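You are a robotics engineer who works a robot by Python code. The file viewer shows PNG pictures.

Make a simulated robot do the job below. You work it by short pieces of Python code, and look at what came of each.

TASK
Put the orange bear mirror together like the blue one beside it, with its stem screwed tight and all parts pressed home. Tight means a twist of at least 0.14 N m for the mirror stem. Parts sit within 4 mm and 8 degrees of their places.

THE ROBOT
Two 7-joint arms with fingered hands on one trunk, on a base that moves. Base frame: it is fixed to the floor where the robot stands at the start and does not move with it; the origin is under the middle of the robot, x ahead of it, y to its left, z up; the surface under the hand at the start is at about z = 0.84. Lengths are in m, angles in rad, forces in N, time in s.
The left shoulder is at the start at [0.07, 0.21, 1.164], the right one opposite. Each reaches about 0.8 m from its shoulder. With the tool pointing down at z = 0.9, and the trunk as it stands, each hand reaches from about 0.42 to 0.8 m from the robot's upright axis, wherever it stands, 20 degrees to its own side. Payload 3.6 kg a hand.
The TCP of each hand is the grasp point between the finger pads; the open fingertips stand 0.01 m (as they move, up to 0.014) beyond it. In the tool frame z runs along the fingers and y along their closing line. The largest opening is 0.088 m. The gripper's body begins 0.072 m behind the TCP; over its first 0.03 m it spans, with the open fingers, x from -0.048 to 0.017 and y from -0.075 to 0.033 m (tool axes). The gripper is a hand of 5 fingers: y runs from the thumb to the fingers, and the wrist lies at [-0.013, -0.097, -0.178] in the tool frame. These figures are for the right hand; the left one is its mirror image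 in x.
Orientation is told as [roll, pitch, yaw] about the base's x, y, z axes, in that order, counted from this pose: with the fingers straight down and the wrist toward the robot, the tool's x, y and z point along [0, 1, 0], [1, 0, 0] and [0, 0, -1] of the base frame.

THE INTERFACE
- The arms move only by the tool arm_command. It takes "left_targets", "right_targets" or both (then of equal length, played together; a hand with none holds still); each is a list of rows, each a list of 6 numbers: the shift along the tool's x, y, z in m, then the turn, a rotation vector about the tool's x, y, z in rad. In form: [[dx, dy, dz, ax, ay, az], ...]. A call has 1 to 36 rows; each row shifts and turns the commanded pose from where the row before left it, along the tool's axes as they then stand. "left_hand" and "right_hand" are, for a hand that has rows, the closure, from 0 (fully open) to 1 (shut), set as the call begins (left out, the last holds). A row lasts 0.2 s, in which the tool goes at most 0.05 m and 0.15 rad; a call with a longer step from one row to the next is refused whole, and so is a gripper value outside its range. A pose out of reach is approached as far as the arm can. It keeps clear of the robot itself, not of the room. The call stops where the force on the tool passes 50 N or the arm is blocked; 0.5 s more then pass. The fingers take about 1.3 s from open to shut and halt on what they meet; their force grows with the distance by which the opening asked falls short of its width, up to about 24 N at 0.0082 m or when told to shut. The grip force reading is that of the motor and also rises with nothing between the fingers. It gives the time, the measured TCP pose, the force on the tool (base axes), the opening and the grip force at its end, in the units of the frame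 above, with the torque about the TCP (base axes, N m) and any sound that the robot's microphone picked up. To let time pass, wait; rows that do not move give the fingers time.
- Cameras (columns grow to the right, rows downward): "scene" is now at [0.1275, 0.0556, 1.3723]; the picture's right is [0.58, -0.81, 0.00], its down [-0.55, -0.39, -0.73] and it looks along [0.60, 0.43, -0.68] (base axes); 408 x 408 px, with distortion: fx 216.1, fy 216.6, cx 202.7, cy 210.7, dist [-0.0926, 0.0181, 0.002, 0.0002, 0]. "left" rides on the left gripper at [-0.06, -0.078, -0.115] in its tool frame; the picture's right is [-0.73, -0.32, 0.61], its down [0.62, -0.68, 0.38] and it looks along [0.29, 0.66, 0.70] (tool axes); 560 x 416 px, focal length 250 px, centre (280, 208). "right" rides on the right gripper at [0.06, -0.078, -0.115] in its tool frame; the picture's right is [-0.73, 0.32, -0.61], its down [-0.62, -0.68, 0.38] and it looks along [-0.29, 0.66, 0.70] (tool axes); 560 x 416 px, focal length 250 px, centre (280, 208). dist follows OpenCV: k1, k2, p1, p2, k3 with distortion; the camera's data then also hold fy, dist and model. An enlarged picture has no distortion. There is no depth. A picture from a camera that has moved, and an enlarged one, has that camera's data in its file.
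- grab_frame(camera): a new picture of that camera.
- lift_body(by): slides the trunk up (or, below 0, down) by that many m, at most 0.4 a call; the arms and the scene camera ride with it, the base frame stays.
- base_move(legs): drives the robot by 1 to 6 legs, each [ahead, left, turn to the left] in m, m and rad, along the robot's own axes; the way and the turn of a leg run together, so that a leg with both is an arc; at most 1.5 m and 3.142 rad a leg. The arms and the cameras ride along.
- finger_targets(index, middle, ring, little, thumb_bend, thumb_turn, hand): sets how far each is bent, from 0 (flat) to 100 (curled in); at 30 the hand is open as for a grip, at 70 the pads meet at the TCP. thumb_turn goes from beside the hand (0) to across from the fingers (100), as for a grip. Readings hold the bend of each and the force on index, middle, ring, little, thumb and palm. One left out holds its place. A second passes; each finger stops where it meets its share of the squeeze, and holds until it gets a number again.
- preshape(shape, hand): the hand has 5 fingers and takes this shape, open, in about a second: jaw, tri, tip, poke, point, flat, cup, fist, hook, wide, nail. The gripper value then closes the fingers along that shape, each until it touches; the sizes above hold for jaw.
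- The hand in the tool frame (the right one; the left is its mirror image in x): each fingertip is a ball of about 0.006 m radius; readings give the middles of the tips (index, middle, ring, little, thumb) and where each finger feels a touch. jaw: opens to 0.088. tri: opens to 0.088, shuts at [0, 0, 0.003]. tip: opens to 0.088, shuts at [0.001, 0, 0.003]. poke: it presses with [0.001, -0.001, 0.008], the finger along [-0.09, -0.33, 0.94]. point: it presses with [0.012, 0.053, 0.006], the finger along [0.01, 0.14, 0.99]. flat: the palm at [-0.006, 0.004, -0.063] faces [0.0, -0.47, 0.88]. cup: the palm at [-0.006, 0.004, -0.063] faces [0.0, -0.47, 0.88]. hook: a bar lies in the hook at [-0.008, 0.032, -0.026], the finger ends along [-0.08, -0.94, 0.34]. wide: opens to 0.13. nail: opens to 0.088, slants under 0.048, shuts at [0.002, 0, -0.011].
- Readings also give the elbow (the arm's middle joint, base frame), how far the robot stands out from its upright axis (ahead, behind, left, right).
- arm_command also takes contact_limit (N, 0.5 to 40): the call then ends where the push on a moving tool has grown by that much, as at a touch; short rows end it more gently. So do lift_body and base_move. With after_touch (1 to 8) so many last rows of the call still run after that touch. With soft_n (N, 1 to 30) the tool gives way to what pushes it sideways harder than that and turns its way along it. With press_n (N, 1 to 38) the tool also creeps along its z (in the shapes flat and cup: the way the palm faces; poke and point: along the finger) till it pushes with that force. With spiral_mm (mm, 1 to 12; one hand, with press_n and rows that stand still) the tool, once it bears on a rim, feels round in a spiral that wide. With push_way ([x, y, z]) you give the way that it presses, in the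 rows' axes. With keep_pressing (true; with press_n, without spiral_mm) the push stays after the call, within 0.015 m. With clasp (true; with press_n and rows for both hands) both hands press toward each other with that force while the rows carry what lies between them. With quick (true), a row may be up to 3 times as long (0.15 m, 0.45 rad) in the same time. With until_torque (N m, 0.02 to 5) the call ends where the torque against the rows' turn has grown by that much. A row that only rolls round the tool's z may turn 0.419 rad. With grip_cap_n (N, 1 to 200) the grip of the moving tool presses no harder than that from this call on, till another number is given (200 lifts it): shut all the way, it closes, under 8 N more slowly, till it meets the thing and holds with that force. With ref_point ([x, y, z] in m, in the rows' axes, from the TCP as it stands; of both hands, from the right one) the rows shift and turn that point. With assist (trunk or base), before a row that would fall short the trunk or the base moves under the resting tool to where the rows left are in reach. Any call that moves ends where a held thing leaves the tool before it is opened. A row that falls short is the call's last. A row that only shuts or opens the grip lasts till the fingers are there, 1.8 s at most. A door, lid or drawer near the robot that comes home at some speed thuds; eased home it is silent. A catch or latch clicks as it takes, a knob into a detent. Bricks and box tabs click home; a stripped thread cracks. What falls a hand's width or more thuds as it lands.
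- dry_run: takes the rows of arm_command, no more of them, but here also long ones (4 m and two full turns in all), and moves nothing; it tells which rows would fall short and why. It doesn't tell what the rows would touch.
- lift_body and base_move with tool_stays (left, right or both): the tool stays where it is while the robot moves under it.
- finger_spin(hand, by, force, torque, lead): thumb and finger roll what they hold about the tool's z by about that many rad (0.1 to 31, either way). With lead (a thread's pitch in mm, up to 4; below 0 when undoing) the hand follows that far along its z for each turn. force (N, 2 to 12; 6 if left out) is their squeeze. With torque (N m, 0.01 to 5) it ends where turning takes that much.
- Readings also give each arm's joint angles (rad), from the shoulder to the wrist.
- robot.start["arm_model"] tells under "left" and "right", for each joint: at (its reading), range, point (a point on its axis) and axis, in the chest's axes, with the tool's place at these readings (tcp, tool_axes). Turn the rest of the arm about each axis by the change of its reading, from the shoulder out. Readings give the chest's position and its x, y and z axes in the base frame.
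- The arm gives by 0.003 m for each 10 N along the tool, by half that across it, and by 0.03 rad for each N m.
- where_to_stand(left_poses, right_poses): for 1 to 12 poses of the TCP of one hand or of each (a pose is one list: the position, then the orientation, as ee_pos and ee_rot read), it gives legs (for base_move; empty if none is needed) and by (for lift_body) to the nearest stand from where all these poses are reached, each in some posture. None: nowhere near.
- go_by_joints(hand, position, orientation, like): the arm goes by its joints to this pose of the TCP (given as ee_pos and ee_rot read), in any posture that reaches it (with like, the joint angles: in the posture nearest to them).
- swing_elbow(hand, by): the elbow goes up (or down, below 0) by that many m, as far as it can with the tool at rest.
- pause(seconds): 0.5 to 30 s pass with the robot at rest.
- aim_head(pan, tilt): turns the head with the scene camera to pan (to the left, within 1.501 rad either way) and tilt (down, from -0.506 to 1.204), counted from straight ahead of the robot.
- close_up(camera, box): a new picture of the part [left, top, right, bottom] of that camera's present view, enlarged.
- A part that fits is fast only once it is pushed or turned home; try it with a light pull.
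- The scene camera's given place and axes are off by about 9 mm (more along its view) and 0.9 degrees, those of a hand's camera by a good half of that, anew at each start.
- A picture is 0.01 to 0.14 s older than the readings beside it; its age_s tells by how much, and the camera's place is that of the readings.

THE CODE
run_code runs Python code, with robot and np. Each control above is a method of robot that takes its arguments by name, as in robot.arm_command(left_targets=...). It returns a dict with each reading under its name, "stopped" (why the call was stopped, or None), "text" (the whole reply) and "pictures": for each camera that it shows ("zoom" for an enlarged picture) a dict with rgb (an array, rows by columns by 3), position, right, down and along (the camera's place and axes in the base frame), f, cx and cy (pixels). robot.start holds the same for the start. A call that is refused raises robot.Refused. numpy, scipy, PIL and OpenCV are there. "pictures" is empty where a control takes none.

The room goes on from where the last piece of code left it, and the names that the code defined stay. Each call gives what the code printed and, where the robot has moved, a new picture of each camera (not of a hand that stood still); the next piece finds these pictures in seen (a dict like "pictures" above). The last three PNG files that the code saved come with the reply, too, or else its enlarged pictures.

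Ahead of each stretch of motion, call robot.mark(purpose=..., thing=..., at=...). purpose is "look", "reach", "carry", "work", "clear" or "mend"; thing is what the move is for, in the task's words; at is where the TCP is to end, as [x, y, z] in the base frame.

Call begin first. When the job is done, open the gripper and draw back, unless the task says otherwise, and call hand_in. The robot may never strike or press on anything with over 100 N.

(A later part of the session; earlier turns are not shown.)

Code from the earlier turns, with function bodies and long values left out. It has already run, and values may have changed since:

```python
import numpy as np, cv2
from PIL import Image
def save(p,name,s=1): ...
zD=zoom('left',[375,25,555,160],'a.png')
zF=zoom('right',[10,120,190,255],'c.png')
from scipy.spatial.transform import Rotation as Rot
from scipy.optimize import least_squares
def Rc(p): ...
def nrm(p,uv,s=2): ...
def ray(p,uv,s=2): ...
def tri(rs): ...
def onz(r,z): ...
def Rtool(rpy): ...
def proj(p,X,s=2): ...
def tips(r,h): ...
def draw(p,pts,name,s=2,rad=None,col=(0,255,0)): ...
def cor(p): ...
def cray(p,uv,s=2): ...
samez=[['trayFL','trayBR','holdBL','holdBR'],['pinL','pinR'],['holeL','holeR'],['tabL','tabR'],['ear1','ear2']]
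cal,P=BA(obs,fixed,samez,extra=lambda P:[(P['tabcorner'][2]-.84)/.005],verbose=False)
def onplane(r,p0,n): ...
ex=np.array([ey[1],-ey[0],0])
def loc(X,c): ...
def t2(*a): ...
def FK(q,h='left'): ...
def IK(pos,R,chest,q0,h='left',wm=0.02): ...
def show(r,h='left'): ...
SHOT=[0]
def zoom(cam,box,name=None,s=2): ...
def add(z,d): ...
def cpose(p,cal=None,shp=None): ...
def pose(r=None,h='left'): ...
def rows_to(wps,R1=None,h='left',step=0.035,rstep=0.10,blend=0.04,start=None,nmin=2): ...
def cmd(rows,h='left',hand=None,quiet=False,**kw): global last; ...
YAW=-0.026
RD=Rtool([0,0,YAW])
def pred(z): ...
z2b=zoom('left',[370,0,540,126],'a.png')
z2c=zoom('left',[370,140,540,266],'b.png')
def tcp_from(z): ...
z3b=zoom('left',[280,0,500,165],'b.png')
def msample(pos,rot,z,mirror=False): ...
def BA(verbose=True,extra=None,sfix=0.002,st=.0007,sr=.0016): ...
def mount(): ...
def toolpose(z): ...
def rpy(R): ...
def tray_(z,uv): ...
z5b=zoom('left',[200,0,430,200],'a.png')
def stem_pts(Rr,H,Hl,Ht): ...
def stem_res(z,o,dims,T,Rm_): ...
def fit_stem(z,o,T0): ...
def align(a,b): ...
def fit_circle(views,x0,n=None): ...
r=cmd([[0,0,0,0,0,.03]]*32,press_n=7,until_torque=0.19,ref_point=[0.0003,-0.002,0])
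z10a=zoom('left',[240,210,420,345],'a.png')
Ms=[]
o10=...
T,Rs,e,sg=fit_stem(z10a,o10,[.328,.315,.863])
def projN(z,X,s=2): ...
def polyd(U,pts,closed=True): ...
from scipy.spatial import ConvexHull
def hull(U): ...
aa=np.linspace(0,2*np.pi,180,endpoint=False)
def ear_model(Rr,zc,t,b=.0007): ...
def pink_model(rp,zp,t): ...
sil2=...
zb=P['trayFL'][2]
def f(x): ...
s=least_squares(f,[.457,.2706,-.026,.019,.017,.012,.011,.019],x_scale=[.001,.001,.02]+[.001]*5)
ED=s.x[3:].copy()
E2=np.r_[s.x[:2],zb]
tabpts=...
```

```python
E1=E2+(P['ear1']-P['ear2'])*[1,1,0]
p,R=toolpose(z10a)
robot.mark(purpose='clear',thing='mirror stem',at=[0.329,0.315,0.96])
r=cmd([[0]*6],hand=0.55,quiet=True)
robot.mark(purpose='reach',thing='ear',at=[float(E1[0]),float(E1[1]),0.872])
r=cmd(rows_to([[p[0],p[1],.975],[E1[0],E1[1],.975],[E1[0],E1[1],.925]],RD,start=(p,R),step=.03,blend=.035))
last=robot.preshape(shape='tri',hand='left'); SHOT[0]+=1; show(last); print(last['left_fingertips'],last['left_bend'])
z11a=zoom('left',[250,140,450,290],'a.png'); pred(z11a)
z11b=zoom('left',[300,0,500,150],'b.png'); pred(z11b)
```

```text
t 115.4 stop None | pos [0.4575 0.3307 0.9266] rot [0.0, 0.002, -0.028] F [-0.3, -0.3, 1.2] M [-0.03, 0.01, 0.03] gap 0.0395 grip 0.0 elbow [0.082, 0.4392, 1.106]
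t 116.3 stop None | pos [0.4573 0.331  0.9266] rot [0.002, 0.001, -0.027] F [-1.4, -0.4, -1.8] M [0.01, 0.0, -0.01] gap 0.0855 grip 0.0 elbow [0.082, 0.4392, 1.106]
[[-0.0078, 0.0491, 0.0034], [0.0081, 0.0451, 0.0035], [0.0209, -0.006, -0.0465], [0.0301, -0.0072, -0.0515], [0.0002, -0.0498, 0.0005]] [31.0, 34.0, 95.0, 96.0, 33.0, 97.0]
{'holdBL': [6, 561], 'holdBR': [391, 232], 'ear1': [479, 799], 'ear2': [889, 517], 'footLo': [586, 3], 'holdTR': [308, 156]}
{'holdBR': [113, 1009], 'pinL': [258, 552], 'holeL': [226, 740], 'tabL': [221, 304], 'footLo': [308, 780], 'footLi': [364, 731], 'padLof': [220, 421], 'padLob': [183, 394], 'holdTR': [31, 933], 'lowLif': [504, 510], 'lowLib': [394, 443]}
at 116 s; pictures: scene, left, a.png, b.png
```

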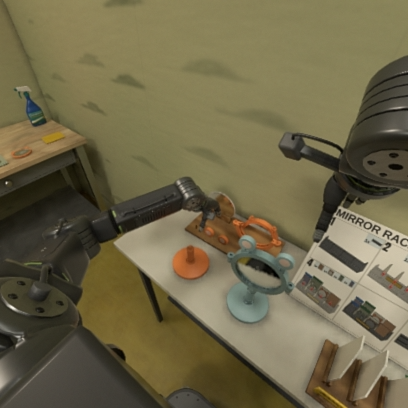

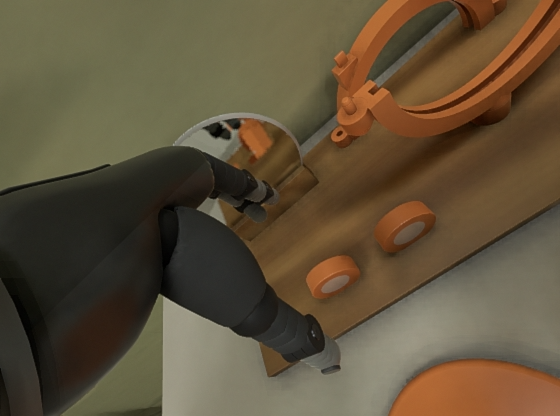

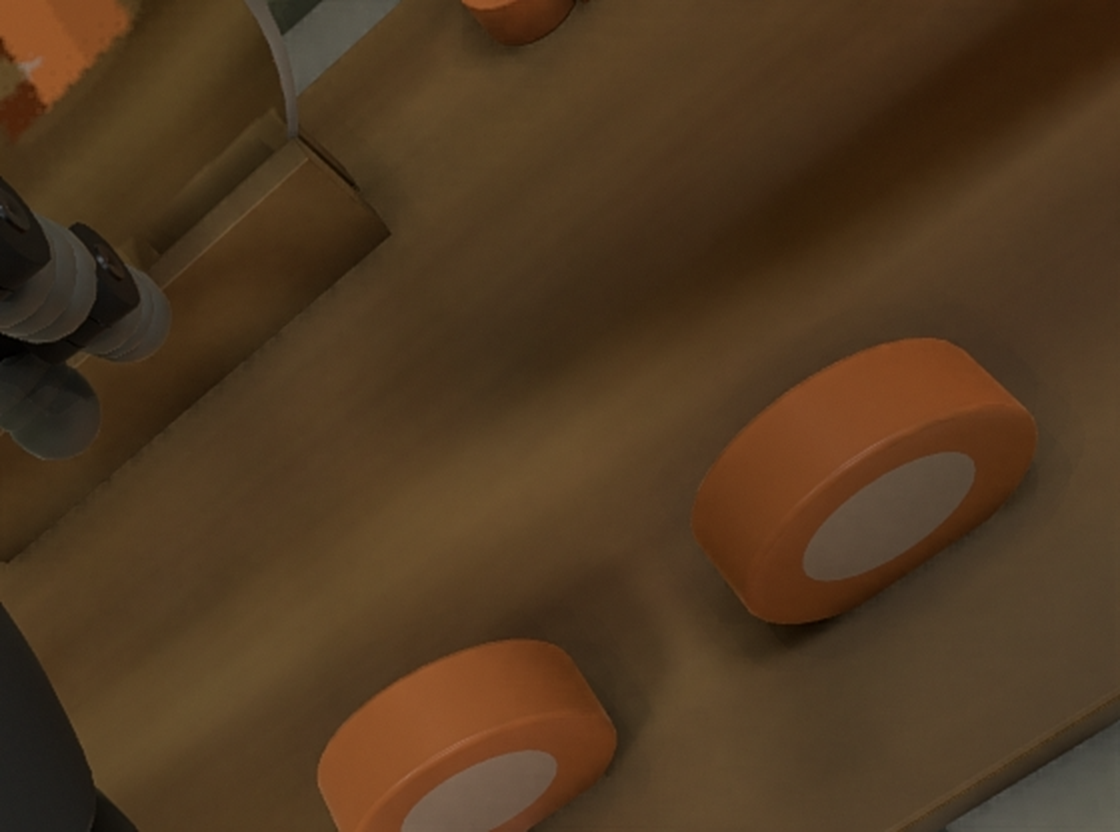

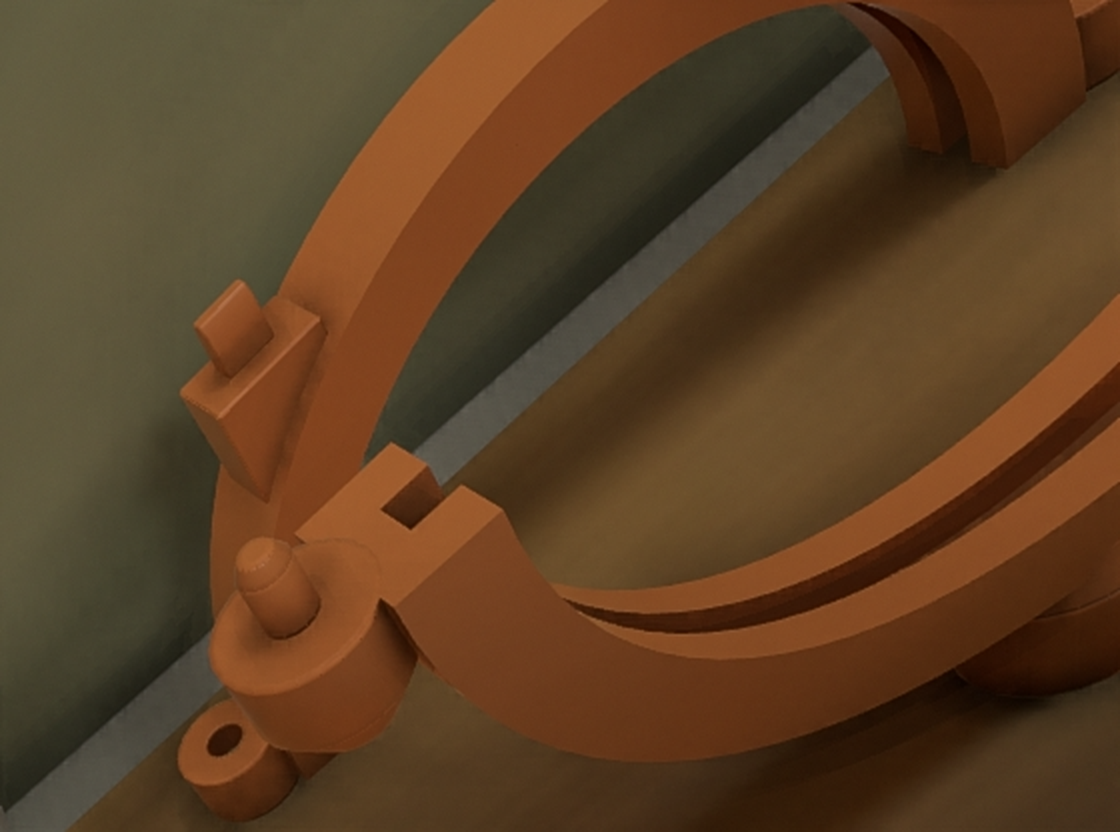

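```python
add(z11a,{'holdBR':(390,233),'ear2':(889,516),'holdTR':(310,157),'holdBL':(7,562)})
add(z11b,{'pinL':(256,551),'holeL':(225,740),'tabL':(219,301),'padLof':(218,418),'padLob':(180,393),'lowLif':(502,509),'lowLib':(392,442),'padLif':(322,320)})
add(z2b,{'padLif':(437,151)}); samez[5].append('padLif') if samez[5][0]=='padLof' else print(samez)
BA(verbose=['ear1','tabL','tabR','padLof','padLob','padLif','trayFL'])
E1=np.r_[P['ear1'][:2]+ex[:2]*.0059,P['trayFL'][2]]; E2=np.r_[P['ear2'][:2]+ex[:2]*.0059,P['trayFL'][2]]; print(E1,E2)
p,R=toolpose(z11a); print(p,rpy(R))
r=cmd(rows_to([E1+[0,0,.0225]],RD,start=(p,R),step=.015),hand=0.65); print(r['left_fingertips'])
z12a=zoom('left',[200,170,420,335],'a.png'); pred(z12a)
z12b=zoom('left',[280,20,500,185],'b.png'); pred(z12b)
```

```text
res trayFL ('left', 2) [0.8627 0.1901]
  res holdBR ('scene', 0) [-1.1789  0.384 ]
left [-0.0021  0.0008  0.0093  0.0038 -0.0019 -0.    ] [0.0005 0.0005 0.0013 0.0022 0.0019 0.0021]
('scene', 6) (('left', 16), array([ 0.1, -0. ,  0.1,  0.1, -0.4,  1. ]))
trayFL [0.4309 0.4241 0.8495] [0.0011 0.0008 0.0013]
ear1 [0.4523 0.3303 0.8687] [0.0011 0.0006 0.0013]
tabL [0.5704 0.2214 0.9224] [0.0012 0.0006 0.0012]
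tabR [0.5682 0.1358 0.9224] [0.0013 0.0006 0.0012]
padLof [0.5654 0.2303 0.9128] [0.0014 0.0006 0.0013]
padLob [0.5767 0.23   0.9128] [0.0014 0.0007 0.0013]
padLif [0.5646 0.2128 0.9128] [0.0014 0.0007 0.0013]
[0.4582 0.3302 0.8495] [0.457  0.2704 0.8495]
[0.4567 0.3294 0.9258] [ 0.001   0.0019 -0.0264]
t 118.2 stop None | pos [0.4595 0.3307 0.8713] rot [0.002, 0.001, -0.027] F [-0.1, 0.1, 0.5] M [0.0, 0.03, 0.01] gap 0.0299 grip 0.0 elbow [0.0819, 0.4249, 1.0886]
[[-0.0073, 0.0217, 0.0027], [0.0062, 0.0212, 0.0028], [0.0209, -0.006, -0.0465], [0.0314, -0.0064, -0.0513], [0.0002, -0.0222, 0.0014]]
{'trayFL': [87, 1112], 'holdBL': [64, 287], 'ear1': [479, 515], 'ear2': [950, 160]}
{'holdBR': [51, 675], 'ear2': [546, 916], 'holeL': [168, 375], 'footLo': [259, 419], 'footLi': [318, 363]}
at 118 s; pictures: scene, left, a.png, b.png
```

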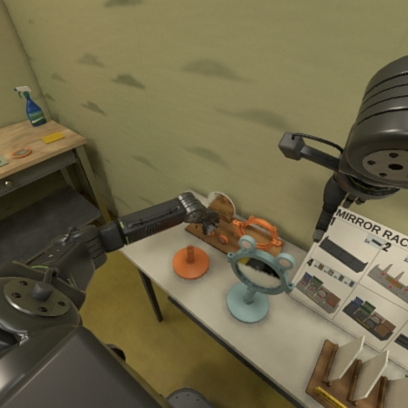

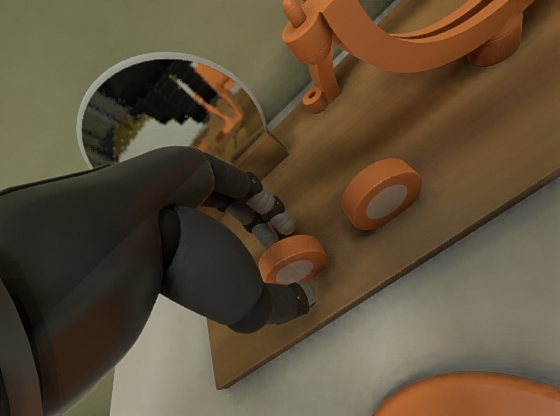

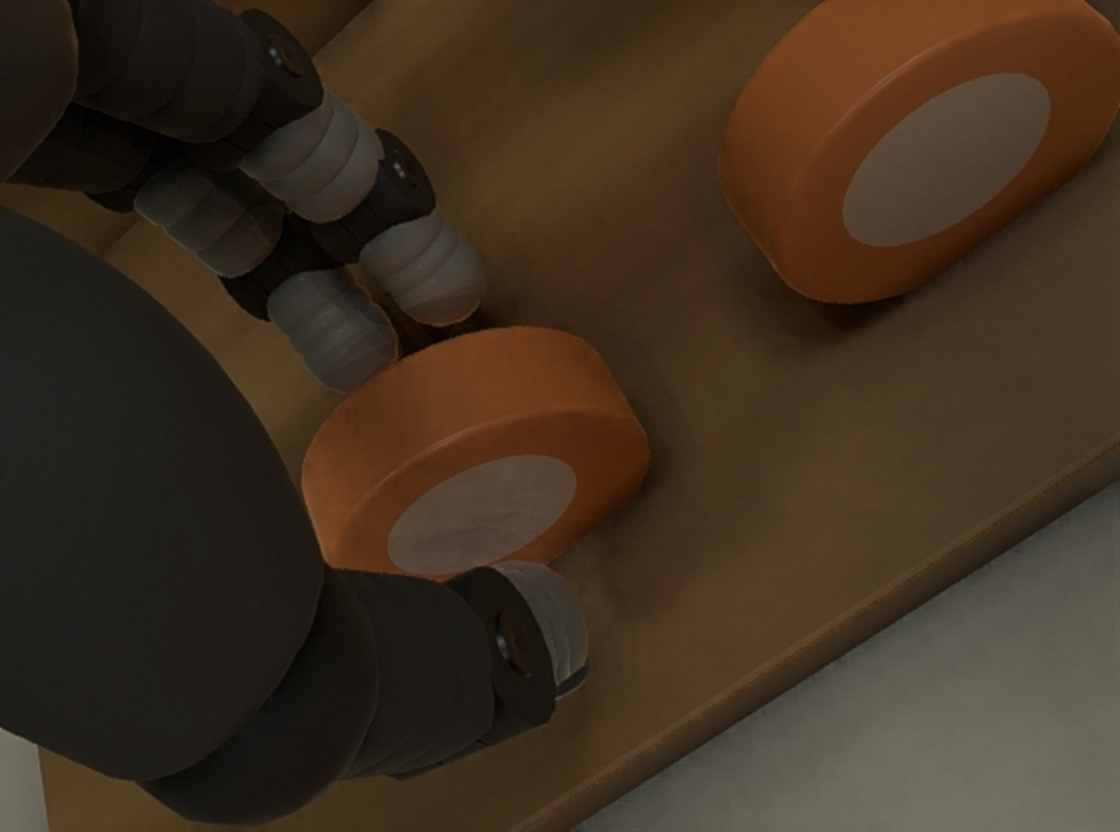

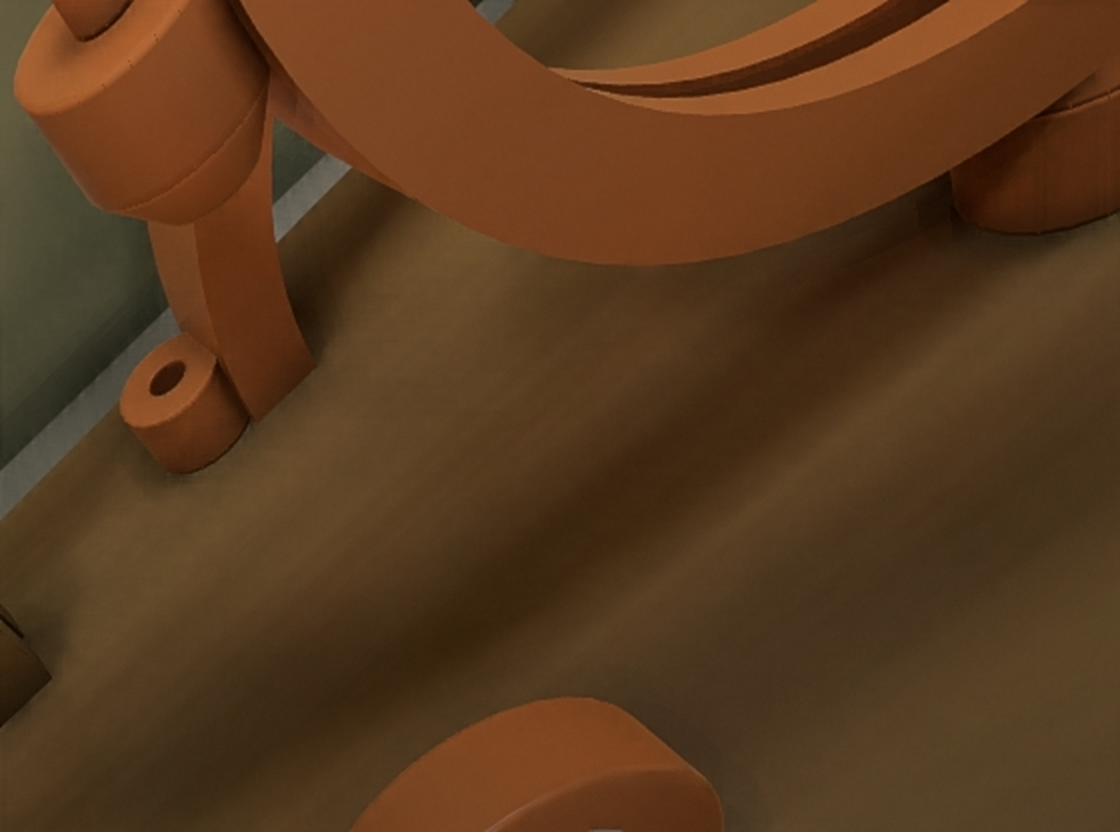

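```python
add(z12a,{'ear1':(482,515),'ear2':(947,159)}); add(z12b,{'holdBR':(50,678),'holeL':(167,377),'footLo':(257,423),'footLi':(316,366)})
BA(verbose=['ear1'])
p,R=toolpose(z12a); print(p,rpy(R),'ear foot in tool',R.T@(E1-p))
r=cmd([[0]*6],hand=1.0,grip_cap_n=18); print(r['left_fingertips'],r['left_touch'],r['left_finger forces'],r.get('left_mean force'))
z13a=zoom('left',[230,205,360,305],'a.png')
```

```text
res trayFL ('left', 2) [0.8704 0.1858]
  res holdBR ('scene', 0) [-1.2235  0.3646]
left [-0.0021  0.0008  0.0093  0.0037 -0.0021  0.0002] [0.0005 0.0005 0.0013 0.0021 0.0018 0.0021]
('scene', 6) (('left', 17), array([-0.1, -0. , -0.4,  0.6,  0.4,  0.8]))
ear1 [0.4524 0.3304 0.8683] [0.001  0.0006 0.0012]
[0.4604 0.3299 0.8712] [ 0.0008  0.0002 -0.0279] ear foot in tool [ 0.0002 -0.0022  0.0217]
t 120.3 stop None | pos [0.4597 0.3309 0.871 ] rot [0.002, 0.001, -0.027] F [-0.4, -0.3, -0.2] M [0.0, 0.0, -0.02] gap 0.0056 grip 18.4 elbow [0.0819, 0.4249, 1.0886]
[[-0.0076, 0.0077, 0.0032], [0.0051, 0.0083, 0.0024], [0.0217, -0.006, -0.0526], [0.0305, -0.006, -0.0563], [-0.0004, -0.0116, 0.0023]] [[-0.0068, 0.0048, 0.0021], [0.0051, 0.005, 0.0025], None, None, [-0.0001, -0.0071, 0.0016]] [7.8, 8.9, 0.0, 0.1, 16.9, 0.0] [-0.11, -0.12, 0.02]
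at 120 s; pictures: scene, left, a.png
```

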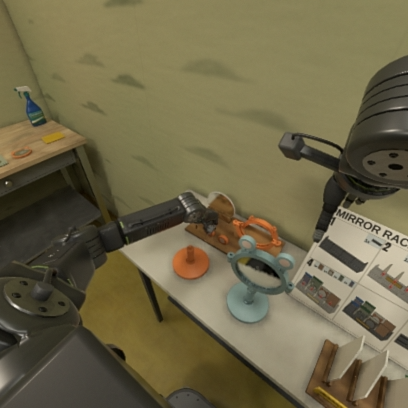

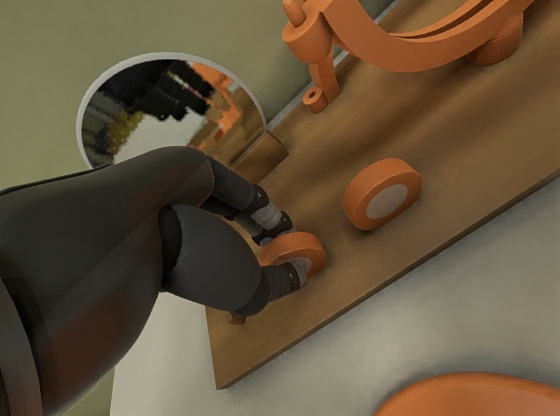

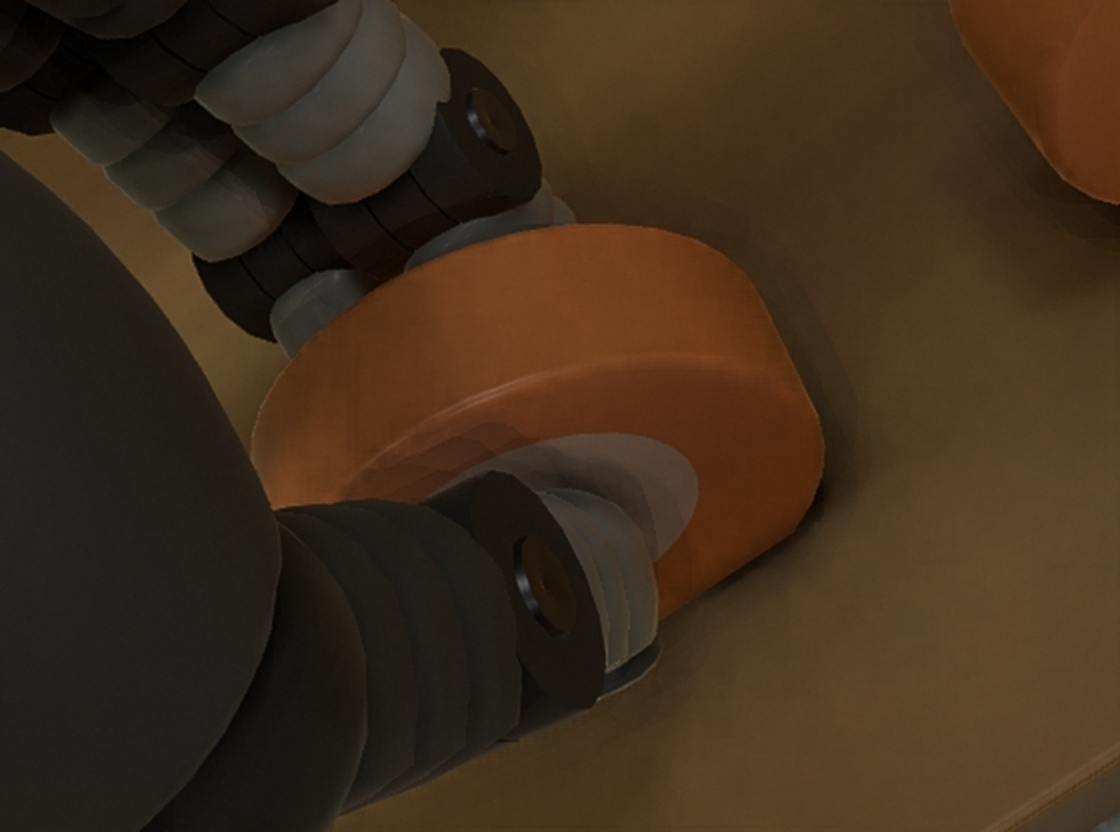

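```python
padL=(P['padLob']+P['padLif'])/2; print(padL,P['tabL'])
robot.mark(purpose='carry',thing='ear',at=[0.572,0.221,0.935])
tgt=np.r_[padL[:2]+[.001,0],.963]
rw=rows_to([[p[0],p[1],1.0],[tgt[0],tgt[1],1.0],tgt],RD,start=(p,R),step=.028,blend=.04)
d=robot.dry_run(left_targets=rw)['text']; print(d)
assert d.startswith('every')
r=cmd(rw); print(r['left_fingertips'],r['left_touch'])
z14a=zoom('left',[230,205,390,325],'a.png'); pred(z14a)
z14b=zoom('left',[330,90,560,290],'b.png'); pred(z14b)
z14r=zoom('right',[90,105,190,180],'c.png'); pred(z14r)
```

```text
[0.5708 0.2215 0.9126] [0.5706 0.2214 0.9222]
every row is in reach
left fingertips at the last pose, as now bent (base frame): [[0.579, 0.215, 0.961], [0.58, 0.227, 0.961], [0.566, 0.243, 1.016], [0.566, 0.252, 1.02], [0.561, 0.223, 0.962]]
t 123.8 stop None | pos [0.5713 0.2219 0.9642] rot [0.002, 0.001, -0.027] F [1.1, 0.3, 0.6] M [-0.01, 0.03, 0.01] gap 0.0059 grip 17.8 elbow [0.1976, 0.3271, 1.1213]
[[-0.0076, 0.0077, 0.0032], [0.0082, 0.0077, 0.003], [0.0214, -0.0059, -0.0537], [0.0311, -0.005, -0.0573], [-0.0004, -0.0116, 0.0023]] [[-0.0072, 0.0051, 0.0032], [0.0078, 0.0049, 0.0029], None, None, [-0.0002, -0.0074, 0.0028]]
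{'holdBR': [538, 1037], 'holeL': [688, 712], 'tabL': [656, 475], 'footLo': [801, 763], 'footLi': [876, 713], 'padLof': [657, 587], 'padLob': [610, 490], 'holdTR': [418, 1042], 'padLif': [799, 495]}
{'holdBR': [67, 1101], 'holeL': [157, 906], 'holeR': [852, 444], 'tabL': [138, 763], 'tabR': [619, 421], 'trayBR': [837, 328], 'footLo': [225, 936], 'footLi': [270, 906], 'padLof': [139, 831], 'padLob': [110, 772], 'padLif': [224, 775]}
{'holdBR': [149, 331], 'pinL': [221, 360], 'pinR': [1052, 1023], 'holeL': [455, 413], 'holeR': [1114, 947], 'tabL': [684, 351], 'tabR': [1080, 686], 'footLo': [437, 494], 'footLi': [493, 538], 'padLof': [607, 361], 'padLob': [652, 331], 'holdTR': [167, 240], 'lowLif': [273, 506], 'lowLib': [363, 448], 'padLif': [690, 433]}
at 124 s; pictures: scene, left, a.png, b.png, c.png
```

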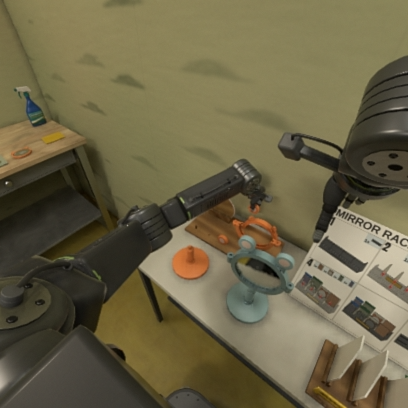

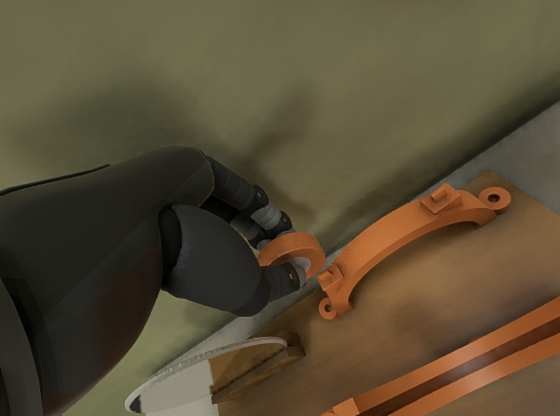

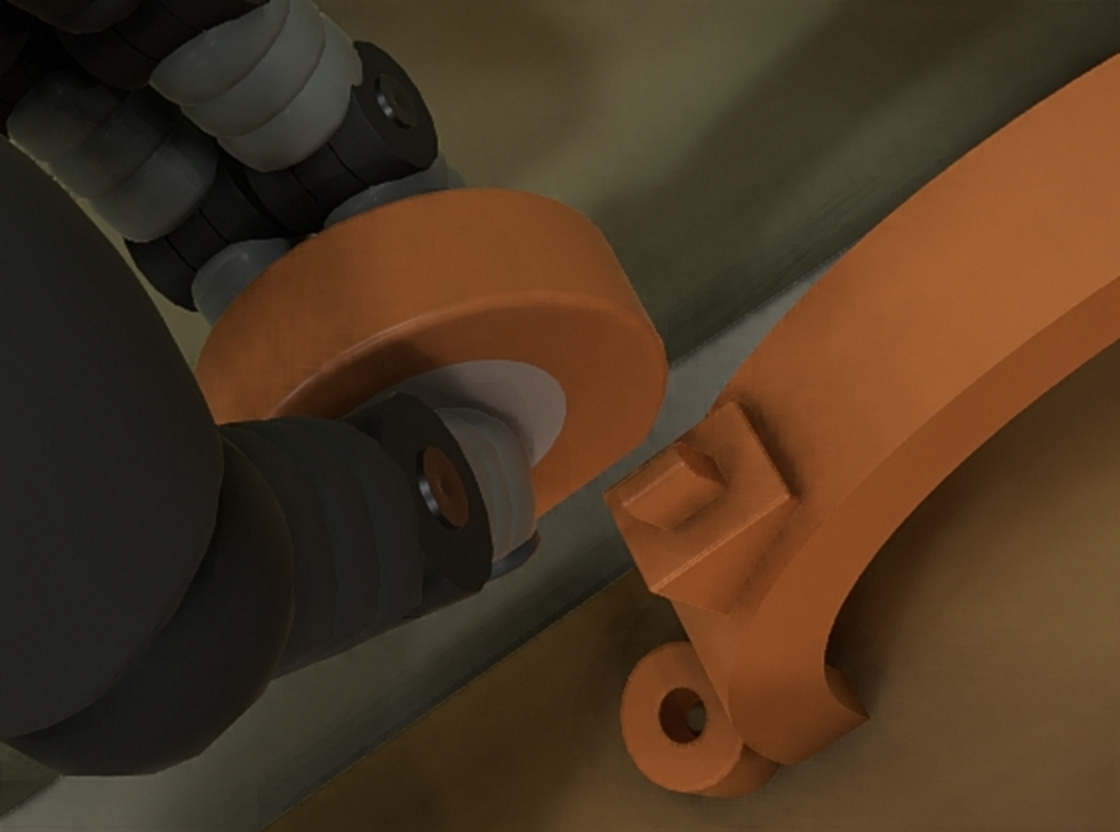

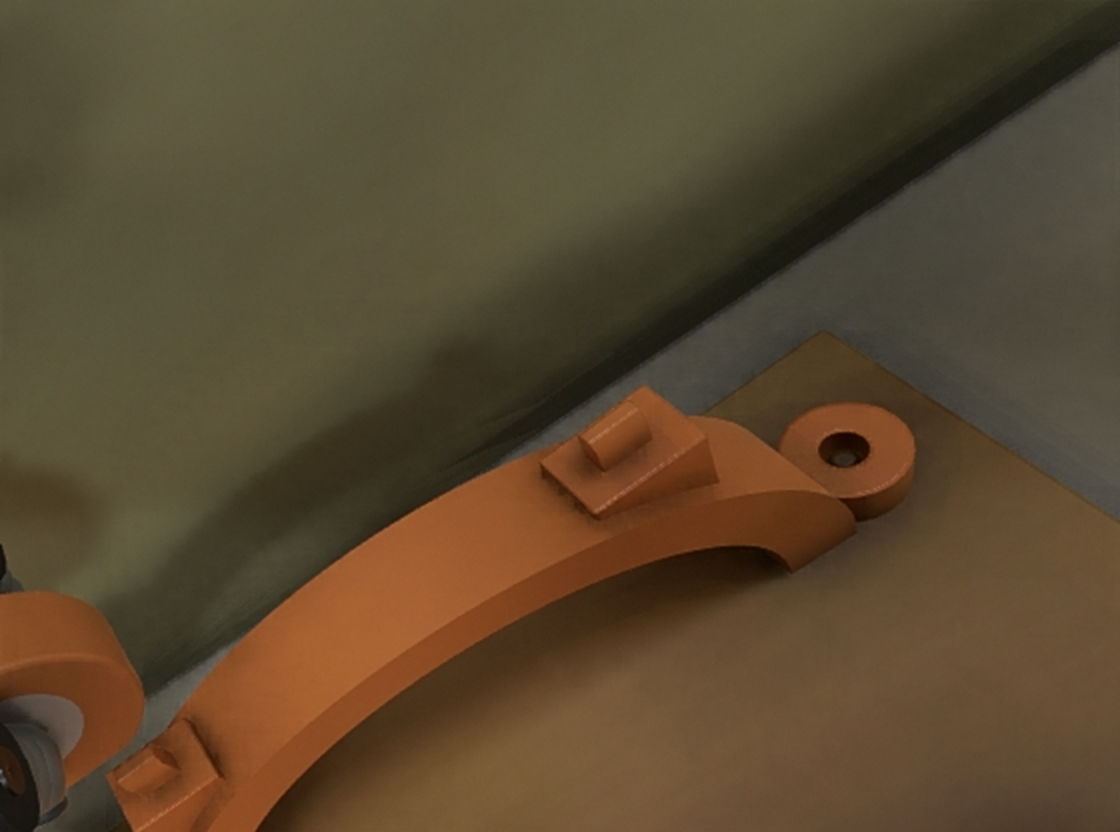

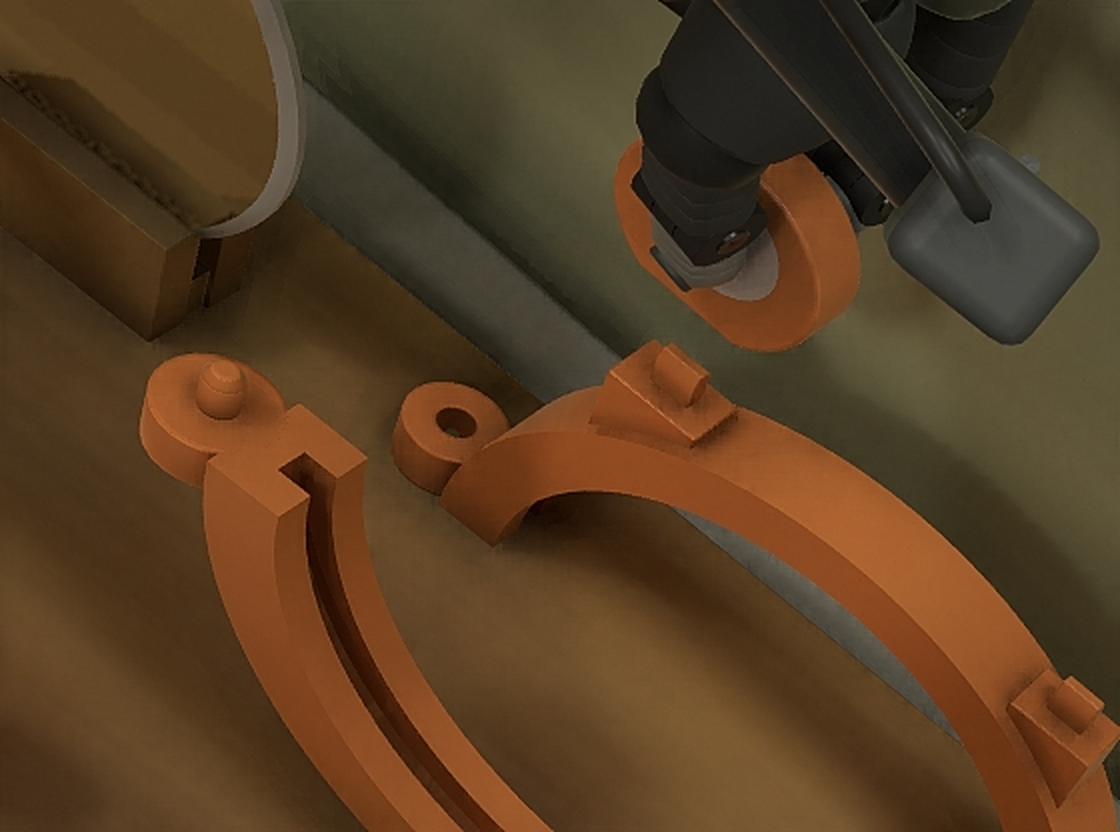

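```python
add(z14a,{'holeL':(682,715),'tabL':(650,474),'padLof':(653,591),'padLob':(605,492),'padLif':(796,497),'padLib':(735,401),'footLi':(870,717)})
add(z14b,{'holeR':(844,449),'tabR':(609,421),'trayBR':(824,331),'padRif':(598,515),'padRib':(541,461),'padRof':(707,437),'padRob':(646,386),'footRi':(793,573),'footRo':(857,529)})
add(z14r,{'holdBR':(150,341),'pinL':(224,371),'holeL':(456,422),'tabL':(682,357),'tabR':(1078,691),'footLo':(441,501),'footLi':(495,547),'padLof':(609,374),'padLob':(655,340),'lowLif':(277,516),'lowLib':(366,457),'padLif':(693,443),'padLib':(736,409),'padRif':(1010,706),'padRib':(1054,671),'padRof':(1084,770),'holdTR':(168,250)})
add(zF,{'padRif':(900,385),'padRib':(934,355),'padRof':(959,431),'padRob':(992,404),'footRi':(908,552),'footRo':(949,584)})
add(zD,{'footRi':(597,413),'footRo':(641,377),'padRif':(467,293),'padRib':(430,277),'padRof':(538,229)})
samez[5]+=['padLib','padRif','padRib','padRof','padRob']; samez[0]+=['footRi','footRo']
BA(verbose=['tabL','tabR','padLof','padLob','padLif','padLib','padRof','padRob','padRif','padRib','holeL','holeR'])
padL=np.mean([P[k] for k in ('padLof','padLob','padLif','padLib')],0); padR=np.mean([P[k] for k in ('padRof','padRob','padRif','padRib')],0); print(padL,padR,np.arctan2(-(padL-padR)[0],(padL-padR)[1]))
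EM=ear_model(*ED[:3]); PM=pink_model(ED[3],ED[4],ED[2])
def fit_ear(views,T0,R0_):
    def f(x):
        Rm_=Rot.from_rotvec(x[3:]).as_matrix()@R0_; r=[]
        for z,sl,pk in views:
            r+=list(polyd(hull(projN(z,x[:3]+EM@Rm_.T)),sl))
            if pk: r+=list(polyd(projN(z,x[:3]+PM@Rm_.T),pk))
        return np.r_[r,x[3:]/.03]
    s=least_squares(f,list(T0)+[0,0,0],x_scale=[.001]*3+[.02]*3,loss='soft_l1',f_scale=3)
    Rm_=Rot.from_rotvec(s.x[3:]).as_matrix()@R0_
    print('foot',s.x[:3],'rpy',Rot.from_matrix(Rm_).as_euler('xyz'),'rms',np.std(s.fun).round(2),'sd',np.sqrt(np.diag(np.linalg.inv(s.jac.T@s.jac)))*2); return s.x[:3],Rm_
vL=(z14a,[(200,365),(215,320),(270,265),(340,222),(420,193),(490,187),(550,197),(590,220),(655,325),(667,375),(655,420),(635,452),(590,482),(545,510)],[(400,385),(450,366),(500,360),(545,372),(566,405),(555,442),(538,464)])
vR=(z14r,[(640,140),(618,165),(615,195),(630,240),(660,280),(700,315),(735,342),(765,351),(800,343),(845,303),(860,265),(855,230),(830,180),(808,155)],[(715,291),(745,300),(770,290),(779,265),(768,230)])
RY=Rot.from_euler('z',YAW).as_matrix()
p,R=toolpose(z14a); print(p,rpy(R))
fit_ear([vL],p-[0,0,.022],RY); T,Re=fit_ear([vL,vR],p-[0,0,.022],RY); print('in tool',R.T@(T-p))
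def overlay(z,curves,name):
    im=np.array(Image.fromarray(z['rgb']).resize((z['rgb'].shape[1]*2,z['rgb'].shape[0]*2),Image.LANCZOS))
    for U in curves: cv2.polylines(im,[np.round(U).astype(np.int32)],True,(0,255,0),1)
    Image.fromarray(im).save(name)
for z,n in ((z14a,'a.png'),(z14r,'b.png')): overlay(z,[hull(projN(z,T+EM@Re.T)),projN(z,T+PM@Re.T),projN(z,T+EM[:180]@Re.T)],n)
```

```text
res trayFL ('left', 2) [0.8851 0.1807]
  res holdBR ('scene', 0) [-1.255   0.4431]
left [-0.0021  0.0007  0.009   0.0031 -0.0021 -0.0005] [0.0004 0.0005 0.0012 0.0019 0.0017 0.0019]
('scene', 6) (('left', 19), array([ 0.2, -0.2, -0.7,  1.3,  0.7,  0.1]))
holeL [0.5715 0.2545 0.8617] [0.0011 0.0005 0.0011]
holeR [0.5687 0.1028 0.8616] [0.0011 0.0006 0.0012]
tabL [0.5705 0.2216 0.9224] [0.001  0.0005 0.001 ]
tabR [0.5685 0.1361 0.9225] [0.0011 0.0005 0.0011]
padLof [0.5654 0.2304 0.9126] [0.001  0.0005 0.001 ]
padLob [0.577  0.2301 0.9126] [0.0011 0.0005 0.0011]
padLif [0.5647 0.2128 0.9125] [0.001  0.0005 0.0011]
padLib [0.5764 0.2129 0.9125] [0.0011 0.0006 0.0011]
padRif [0.5634 0.1444 0.9124] [0.0011 0.0005 0.0011]
padRib [0.5755 0.1439 0.9123] [0.0011 0.0005 0.0011]
padRof [0.563  0.1273 0.9126] [0.0011 0.0005 0.0011]
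padRob [0.5747 0.1267 0.9125] [0.0011 0.0006 0.0011]
[0.5709 0.2216 0.9125] [0.5691 0.1356 0.9125] -0.020393531077165274
[0.5704 0.2213 0.9646] [ 0.0017  0.0003 -0.0274]
foot [0.5669 0.2214 0.9471] rpy [0.0475 0.0346 0.0009] rms 2.64 sd [0.0005 0.0006 0.0009 0.04   0.0096 0.0165]
foot [0.5674 0.2213 0.9461] rpy [ 0.0244  0.0464 -0.0129] rms 2.4 sd [0.0003 0.0006 0.0006 0.0332 0.0078 0.0114]
in tool [-0.0001 -0.003   0.0185]
at 124 s; pictures: a.png, b.png
```

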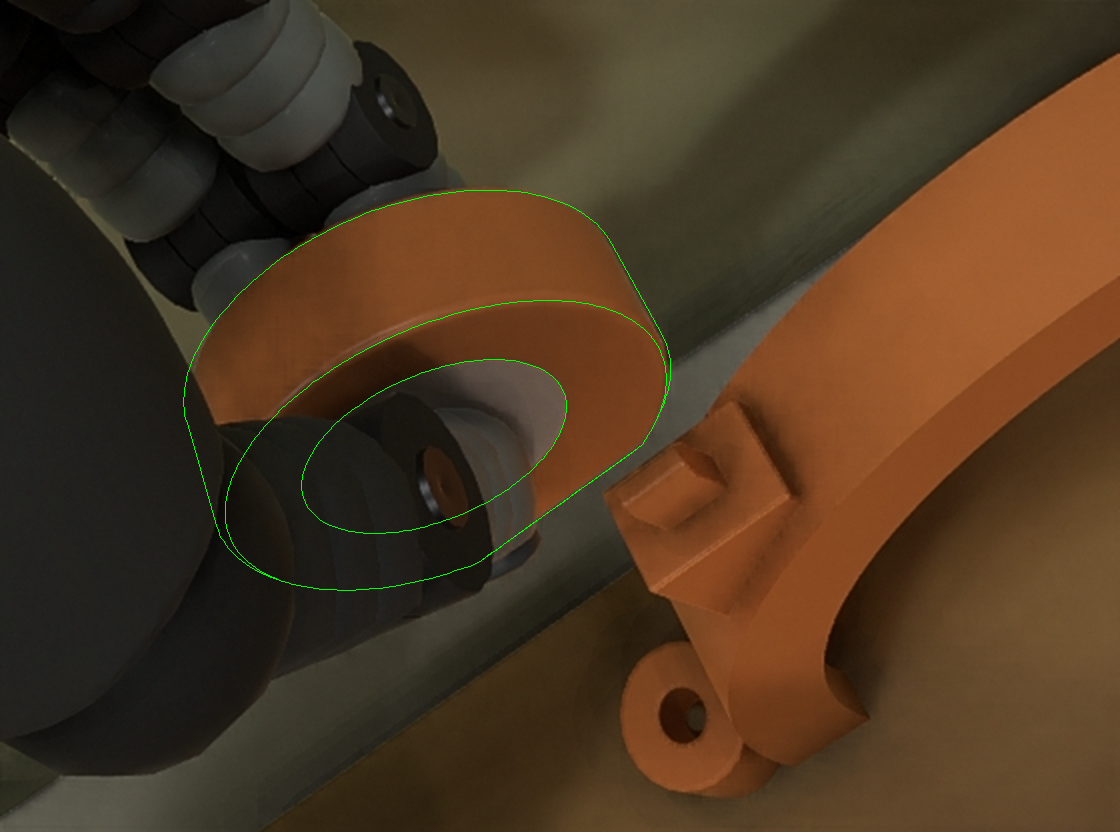

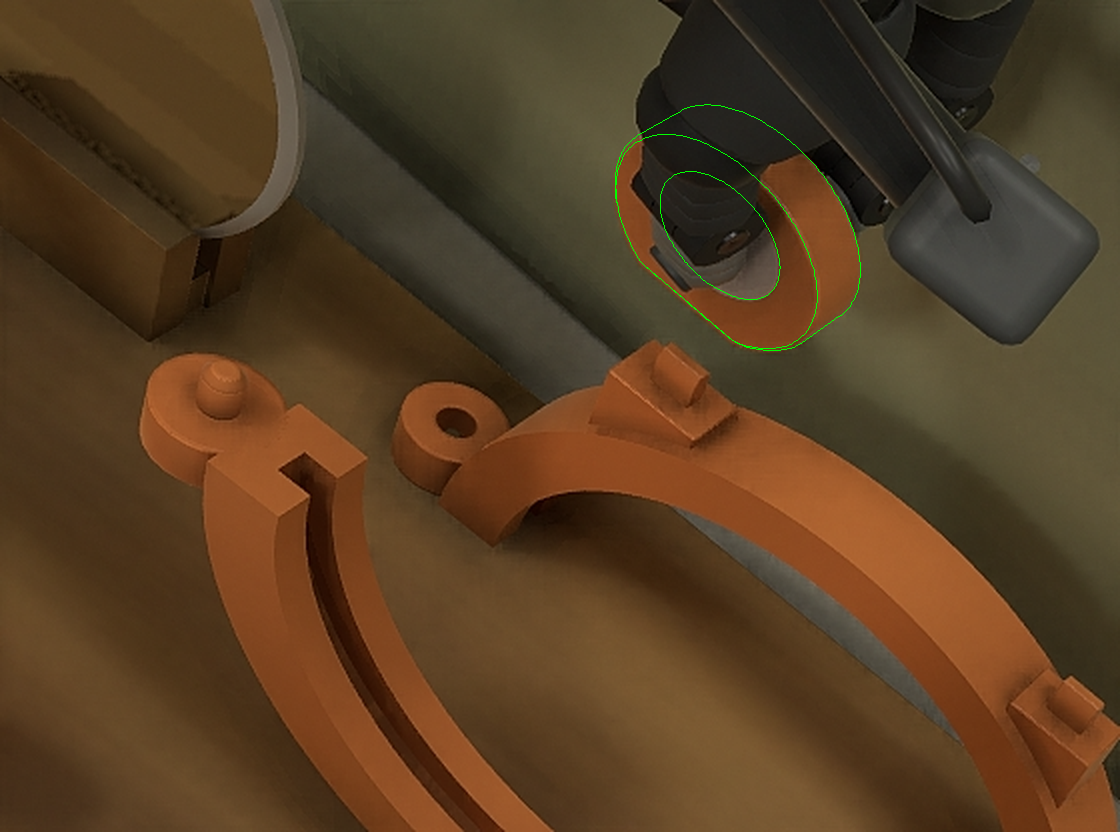

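```python
def ear_model(Rr,zc,t,b=.0007):
    L=[]
    for sgn in (-1,1):
        for a in np.linspace(0,np.pi/2,4):
            x=sgn*(t/2-b+b*np.cos(a)); rr=Rr-b+b*np.sin(a); L.append(np.c_[np.full(180,x),rr*np.cos(aa),np.maximum(0,zc+rr*np.sin(aa))])
    return np.vstack(L)
def snap(z,pts,U,w=5):
    im=cv2.GaussianBlur(cv2.resize(z['rgb'].astype(np.float32),None,fx=2,fy=2,interpolation=cv2.INTER_CUBIC),(0,0),1.0); out=[]
    for q in np.array(pts,float):
        i=np.argmin(np.linalg.norm((U+np.roll(U,-1,0))/2-q,axis=1)); D=np.roll(U,-1,0)-U
        t=np.clip(((q-U)*D).sum(1)/np.maximum((D*D).sum(1),1e-9),0,1); i=np.argmin(np.linalg.norm(q-U-t[:,None]*D,axis=1))
        tg=D[i]/np.linalg.norm(D[i]); n=np.array([-tg[1],tg[0]]); ts=np.arange(-w-1,w+1.01,.25)
        pr=0
        for k in (-3,0,3):
            xy=(q+k*tg+ts[:,None]*n).astype(np.float32); pr=pr+cv2.remap(im,xy[None,:,0],xy[None,:,1],cv2.INTER_LINEAR)[0]
        g=np.linalg.norm(pr[8:]-pr[:-8],axis=1); out.append(q+ts[4:-4][g.argmax()]*n)
    return out
silA=[(z,sl,pk,2) for z,sl,pk in sil2]+[
(z12a,[(303,480),(312,440),(350,395),(400,360),(470,333),(530,326),(580,335),(610,375),(645,435),(649,465),(630,500),(600,528),(560,555),(320,550)],[(388,545),(410,502),(470,466),(530,454),(572,472),(570,508),(520,550),(450,574),(405,570)],1),
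(z12a,[(720,165),(735,110),(780,45),(745,225),(785,282),(840,303),(900,293),(990,235),(1080,168)],[(843,210),(880,140),(950,88),(1010,72),(1050,105),(1020,175),(950,228),(885,246)],2),
(z11a,[(693,520),(715,465),(780,398),(860,351),(925,338),(960,348),(1025,408),(1037,440),(1015,490),(950,548),(870,595),(795,624),(755,615),(715,568)],[(803,560),(830,510),(890,467),(945,452),(975,472),(950,520),(890,563),(830,580)],2)]
RYp=Rot.from_euler('z',-0.022).as_matrix()
def f(x,data):
    r=[]
    for z,sl,pk,k in data:
        T_=np.array([x[0],x[1],P['trayFL'][2]]) if k==2 else np.array([x[9],x[10],P['trayFL'][2]]); Rm_=Rot.from_euler('z',x[2]).as_matrix()
        r+=list(polyd(hull(projN(z,T_+ear_model(*x[3:6],b=x[8])@Rm_.T)),sl))+list(polyd(projN(z,T_+pink_model(x[6],x[7],x[5])@Rm_.T),pk))
    return np.array(r)
x0=np.r_[E2[:2],-.022,ED,.001,E1[:2]]
data=[]
for z,sl,pk,k in silA:
    T_=E2 if k==2 else E1
    data.append((z,snap(z,sl,hull(projN(z,T_+EM@RYp.T))),snap(z,pk,projN(z,T_+PM@RYp.T)),k))
s=least_squares(f,x0,args=(data,),x_scale=[.001,.001,.02]+[.001]*8,loss='soft_l1',f_scale=2); print(s.x*1000,np.std(s.fun))
ED=s.x[3:9].copy(); EM=ear_model(*ED[:3],b=ED[5]); PM=pink_model(ED[3],ED[4],ED[2]); E2=np.r_[s.x[:2],P['trayFL'][2]]
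def snapv(v,T,Re): z,sl,pk=v; return (z,snap(z,sl,hull(projN(z,T+EM@Re.T))),snap(z,pk,projN(z,T+PM@Re.T)) if pk else [])
vL2,vR2=snapv(vL,T,Re),snapv(vR,T,Re)
for vs in ([vL2],[vL2,vR2]):
    T,Re=fit_ear(vs,p-[0,0,.022],RY); print('in tool',R.T@(T-p),'at pinch',R.T@(T+Re[:,2]*.017-p))
```

```text
[457.1161 270.6954 -15.8667  18.9352  16.3193  11.5807  10.926   18.5429   0.8661 457.9791 330.2512] 2.2096110629428427
foot [0.5693 0.2218 0.9429] rpy [-0.0048  0.0477 -0.0254] rms 0.64 sd [0.0003 0.0006 0.0006 0.0363 0.0078 0.0131]
in tool [ 0.0004 -0.0011  0.0217] at pinch [ 0.0005 -0.0003  0.0047]
foot [0.569  0.2217 0.9436] rpy [ 0.0062  0.0411 -0.021 ] rms 1.88 sd [0.0003 0.0006 0.0005 0.0322 0.0064 0.01  ]
in tool [ 0.0003 -0.0014  0.021 ] at pinch [ 0.0003 -0.0007  0.0041]
at 124 s; pictures: none, as the robot has not moved
```

```python
T=np.array([.5691,.2217,.9433]); dR=Rot.from_euler('y',-.044).as_matrix()
foot=np.array([.5708,.2216,.9245]); p1=foot+dR@(p-T); R1=dR@R
r=cmd(rows_to([p1],R1,start=(p,R),step=.01))
dn=R1.T@np.array([0,0,-1.])
r=cmd([list(dn*.0015)+[0,0,0]]*9,contact_limit=4); print(r['left_fingertips'],r['text'].split('head pan')[1])
z15a=zoom('left',[230,205,390,325],'a.png'); pred(z15a)
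z15r=zoom('right',[125,110,185,155],'c.png')
```

```text
t 125.0 stop None | pos [0.574  0.221  0.9458] rot [0.002, -0.044, -0.025] F [-1.2, -0.5, 0.3] M [0.01, -0.01, 0.01] gap 0.0047 grip 18.1 elbow [0.1896, 0.3276, 1.1116]
t 127.4 stop stopped in row 9 (left hand): the force on the tool changed by as much as was asked; the commanded pose now lies on the row's line, as far along as the tool got | pos [0.5719 0.2221 0.9367] rot [0.002, -0.044, -0.025] F [-0.8, 0.3, 2.3] M [-0.02, 0.01, -0.01] gap 0.0051 grip 18.8 elbow [0.1854, 0.3257, 1.1083]
[[-0.0083, 0.009, 0.0043], [0.0084, 0.0086, 0.0033], [0.0206, -0.0039, -0.0549], [0.031, -0.0036, -0.0588], [-0.0023, -0.0098, 0.0019]] , tilt: [0.62, 0.745]
heard: snap
stopped in row 9 (left hand): the force on the tool changed by as much as was asked; the commanded pose now lies on the row's line, as far along as the tool got
{'holdBR': [420, 1086], 'holeL': [586, 719], 'tabL': [499, 420], 'footLo': [713, 778], 'footLi': [796, 725], 'padLof': [510, 554], 'padLob': [465, 444], 'holdTR': [269, 1084], 'padLif': [668, 445], 'padLib': [609, 339]}
at 127 s; pictures: scene, left, a.png, c.png
```

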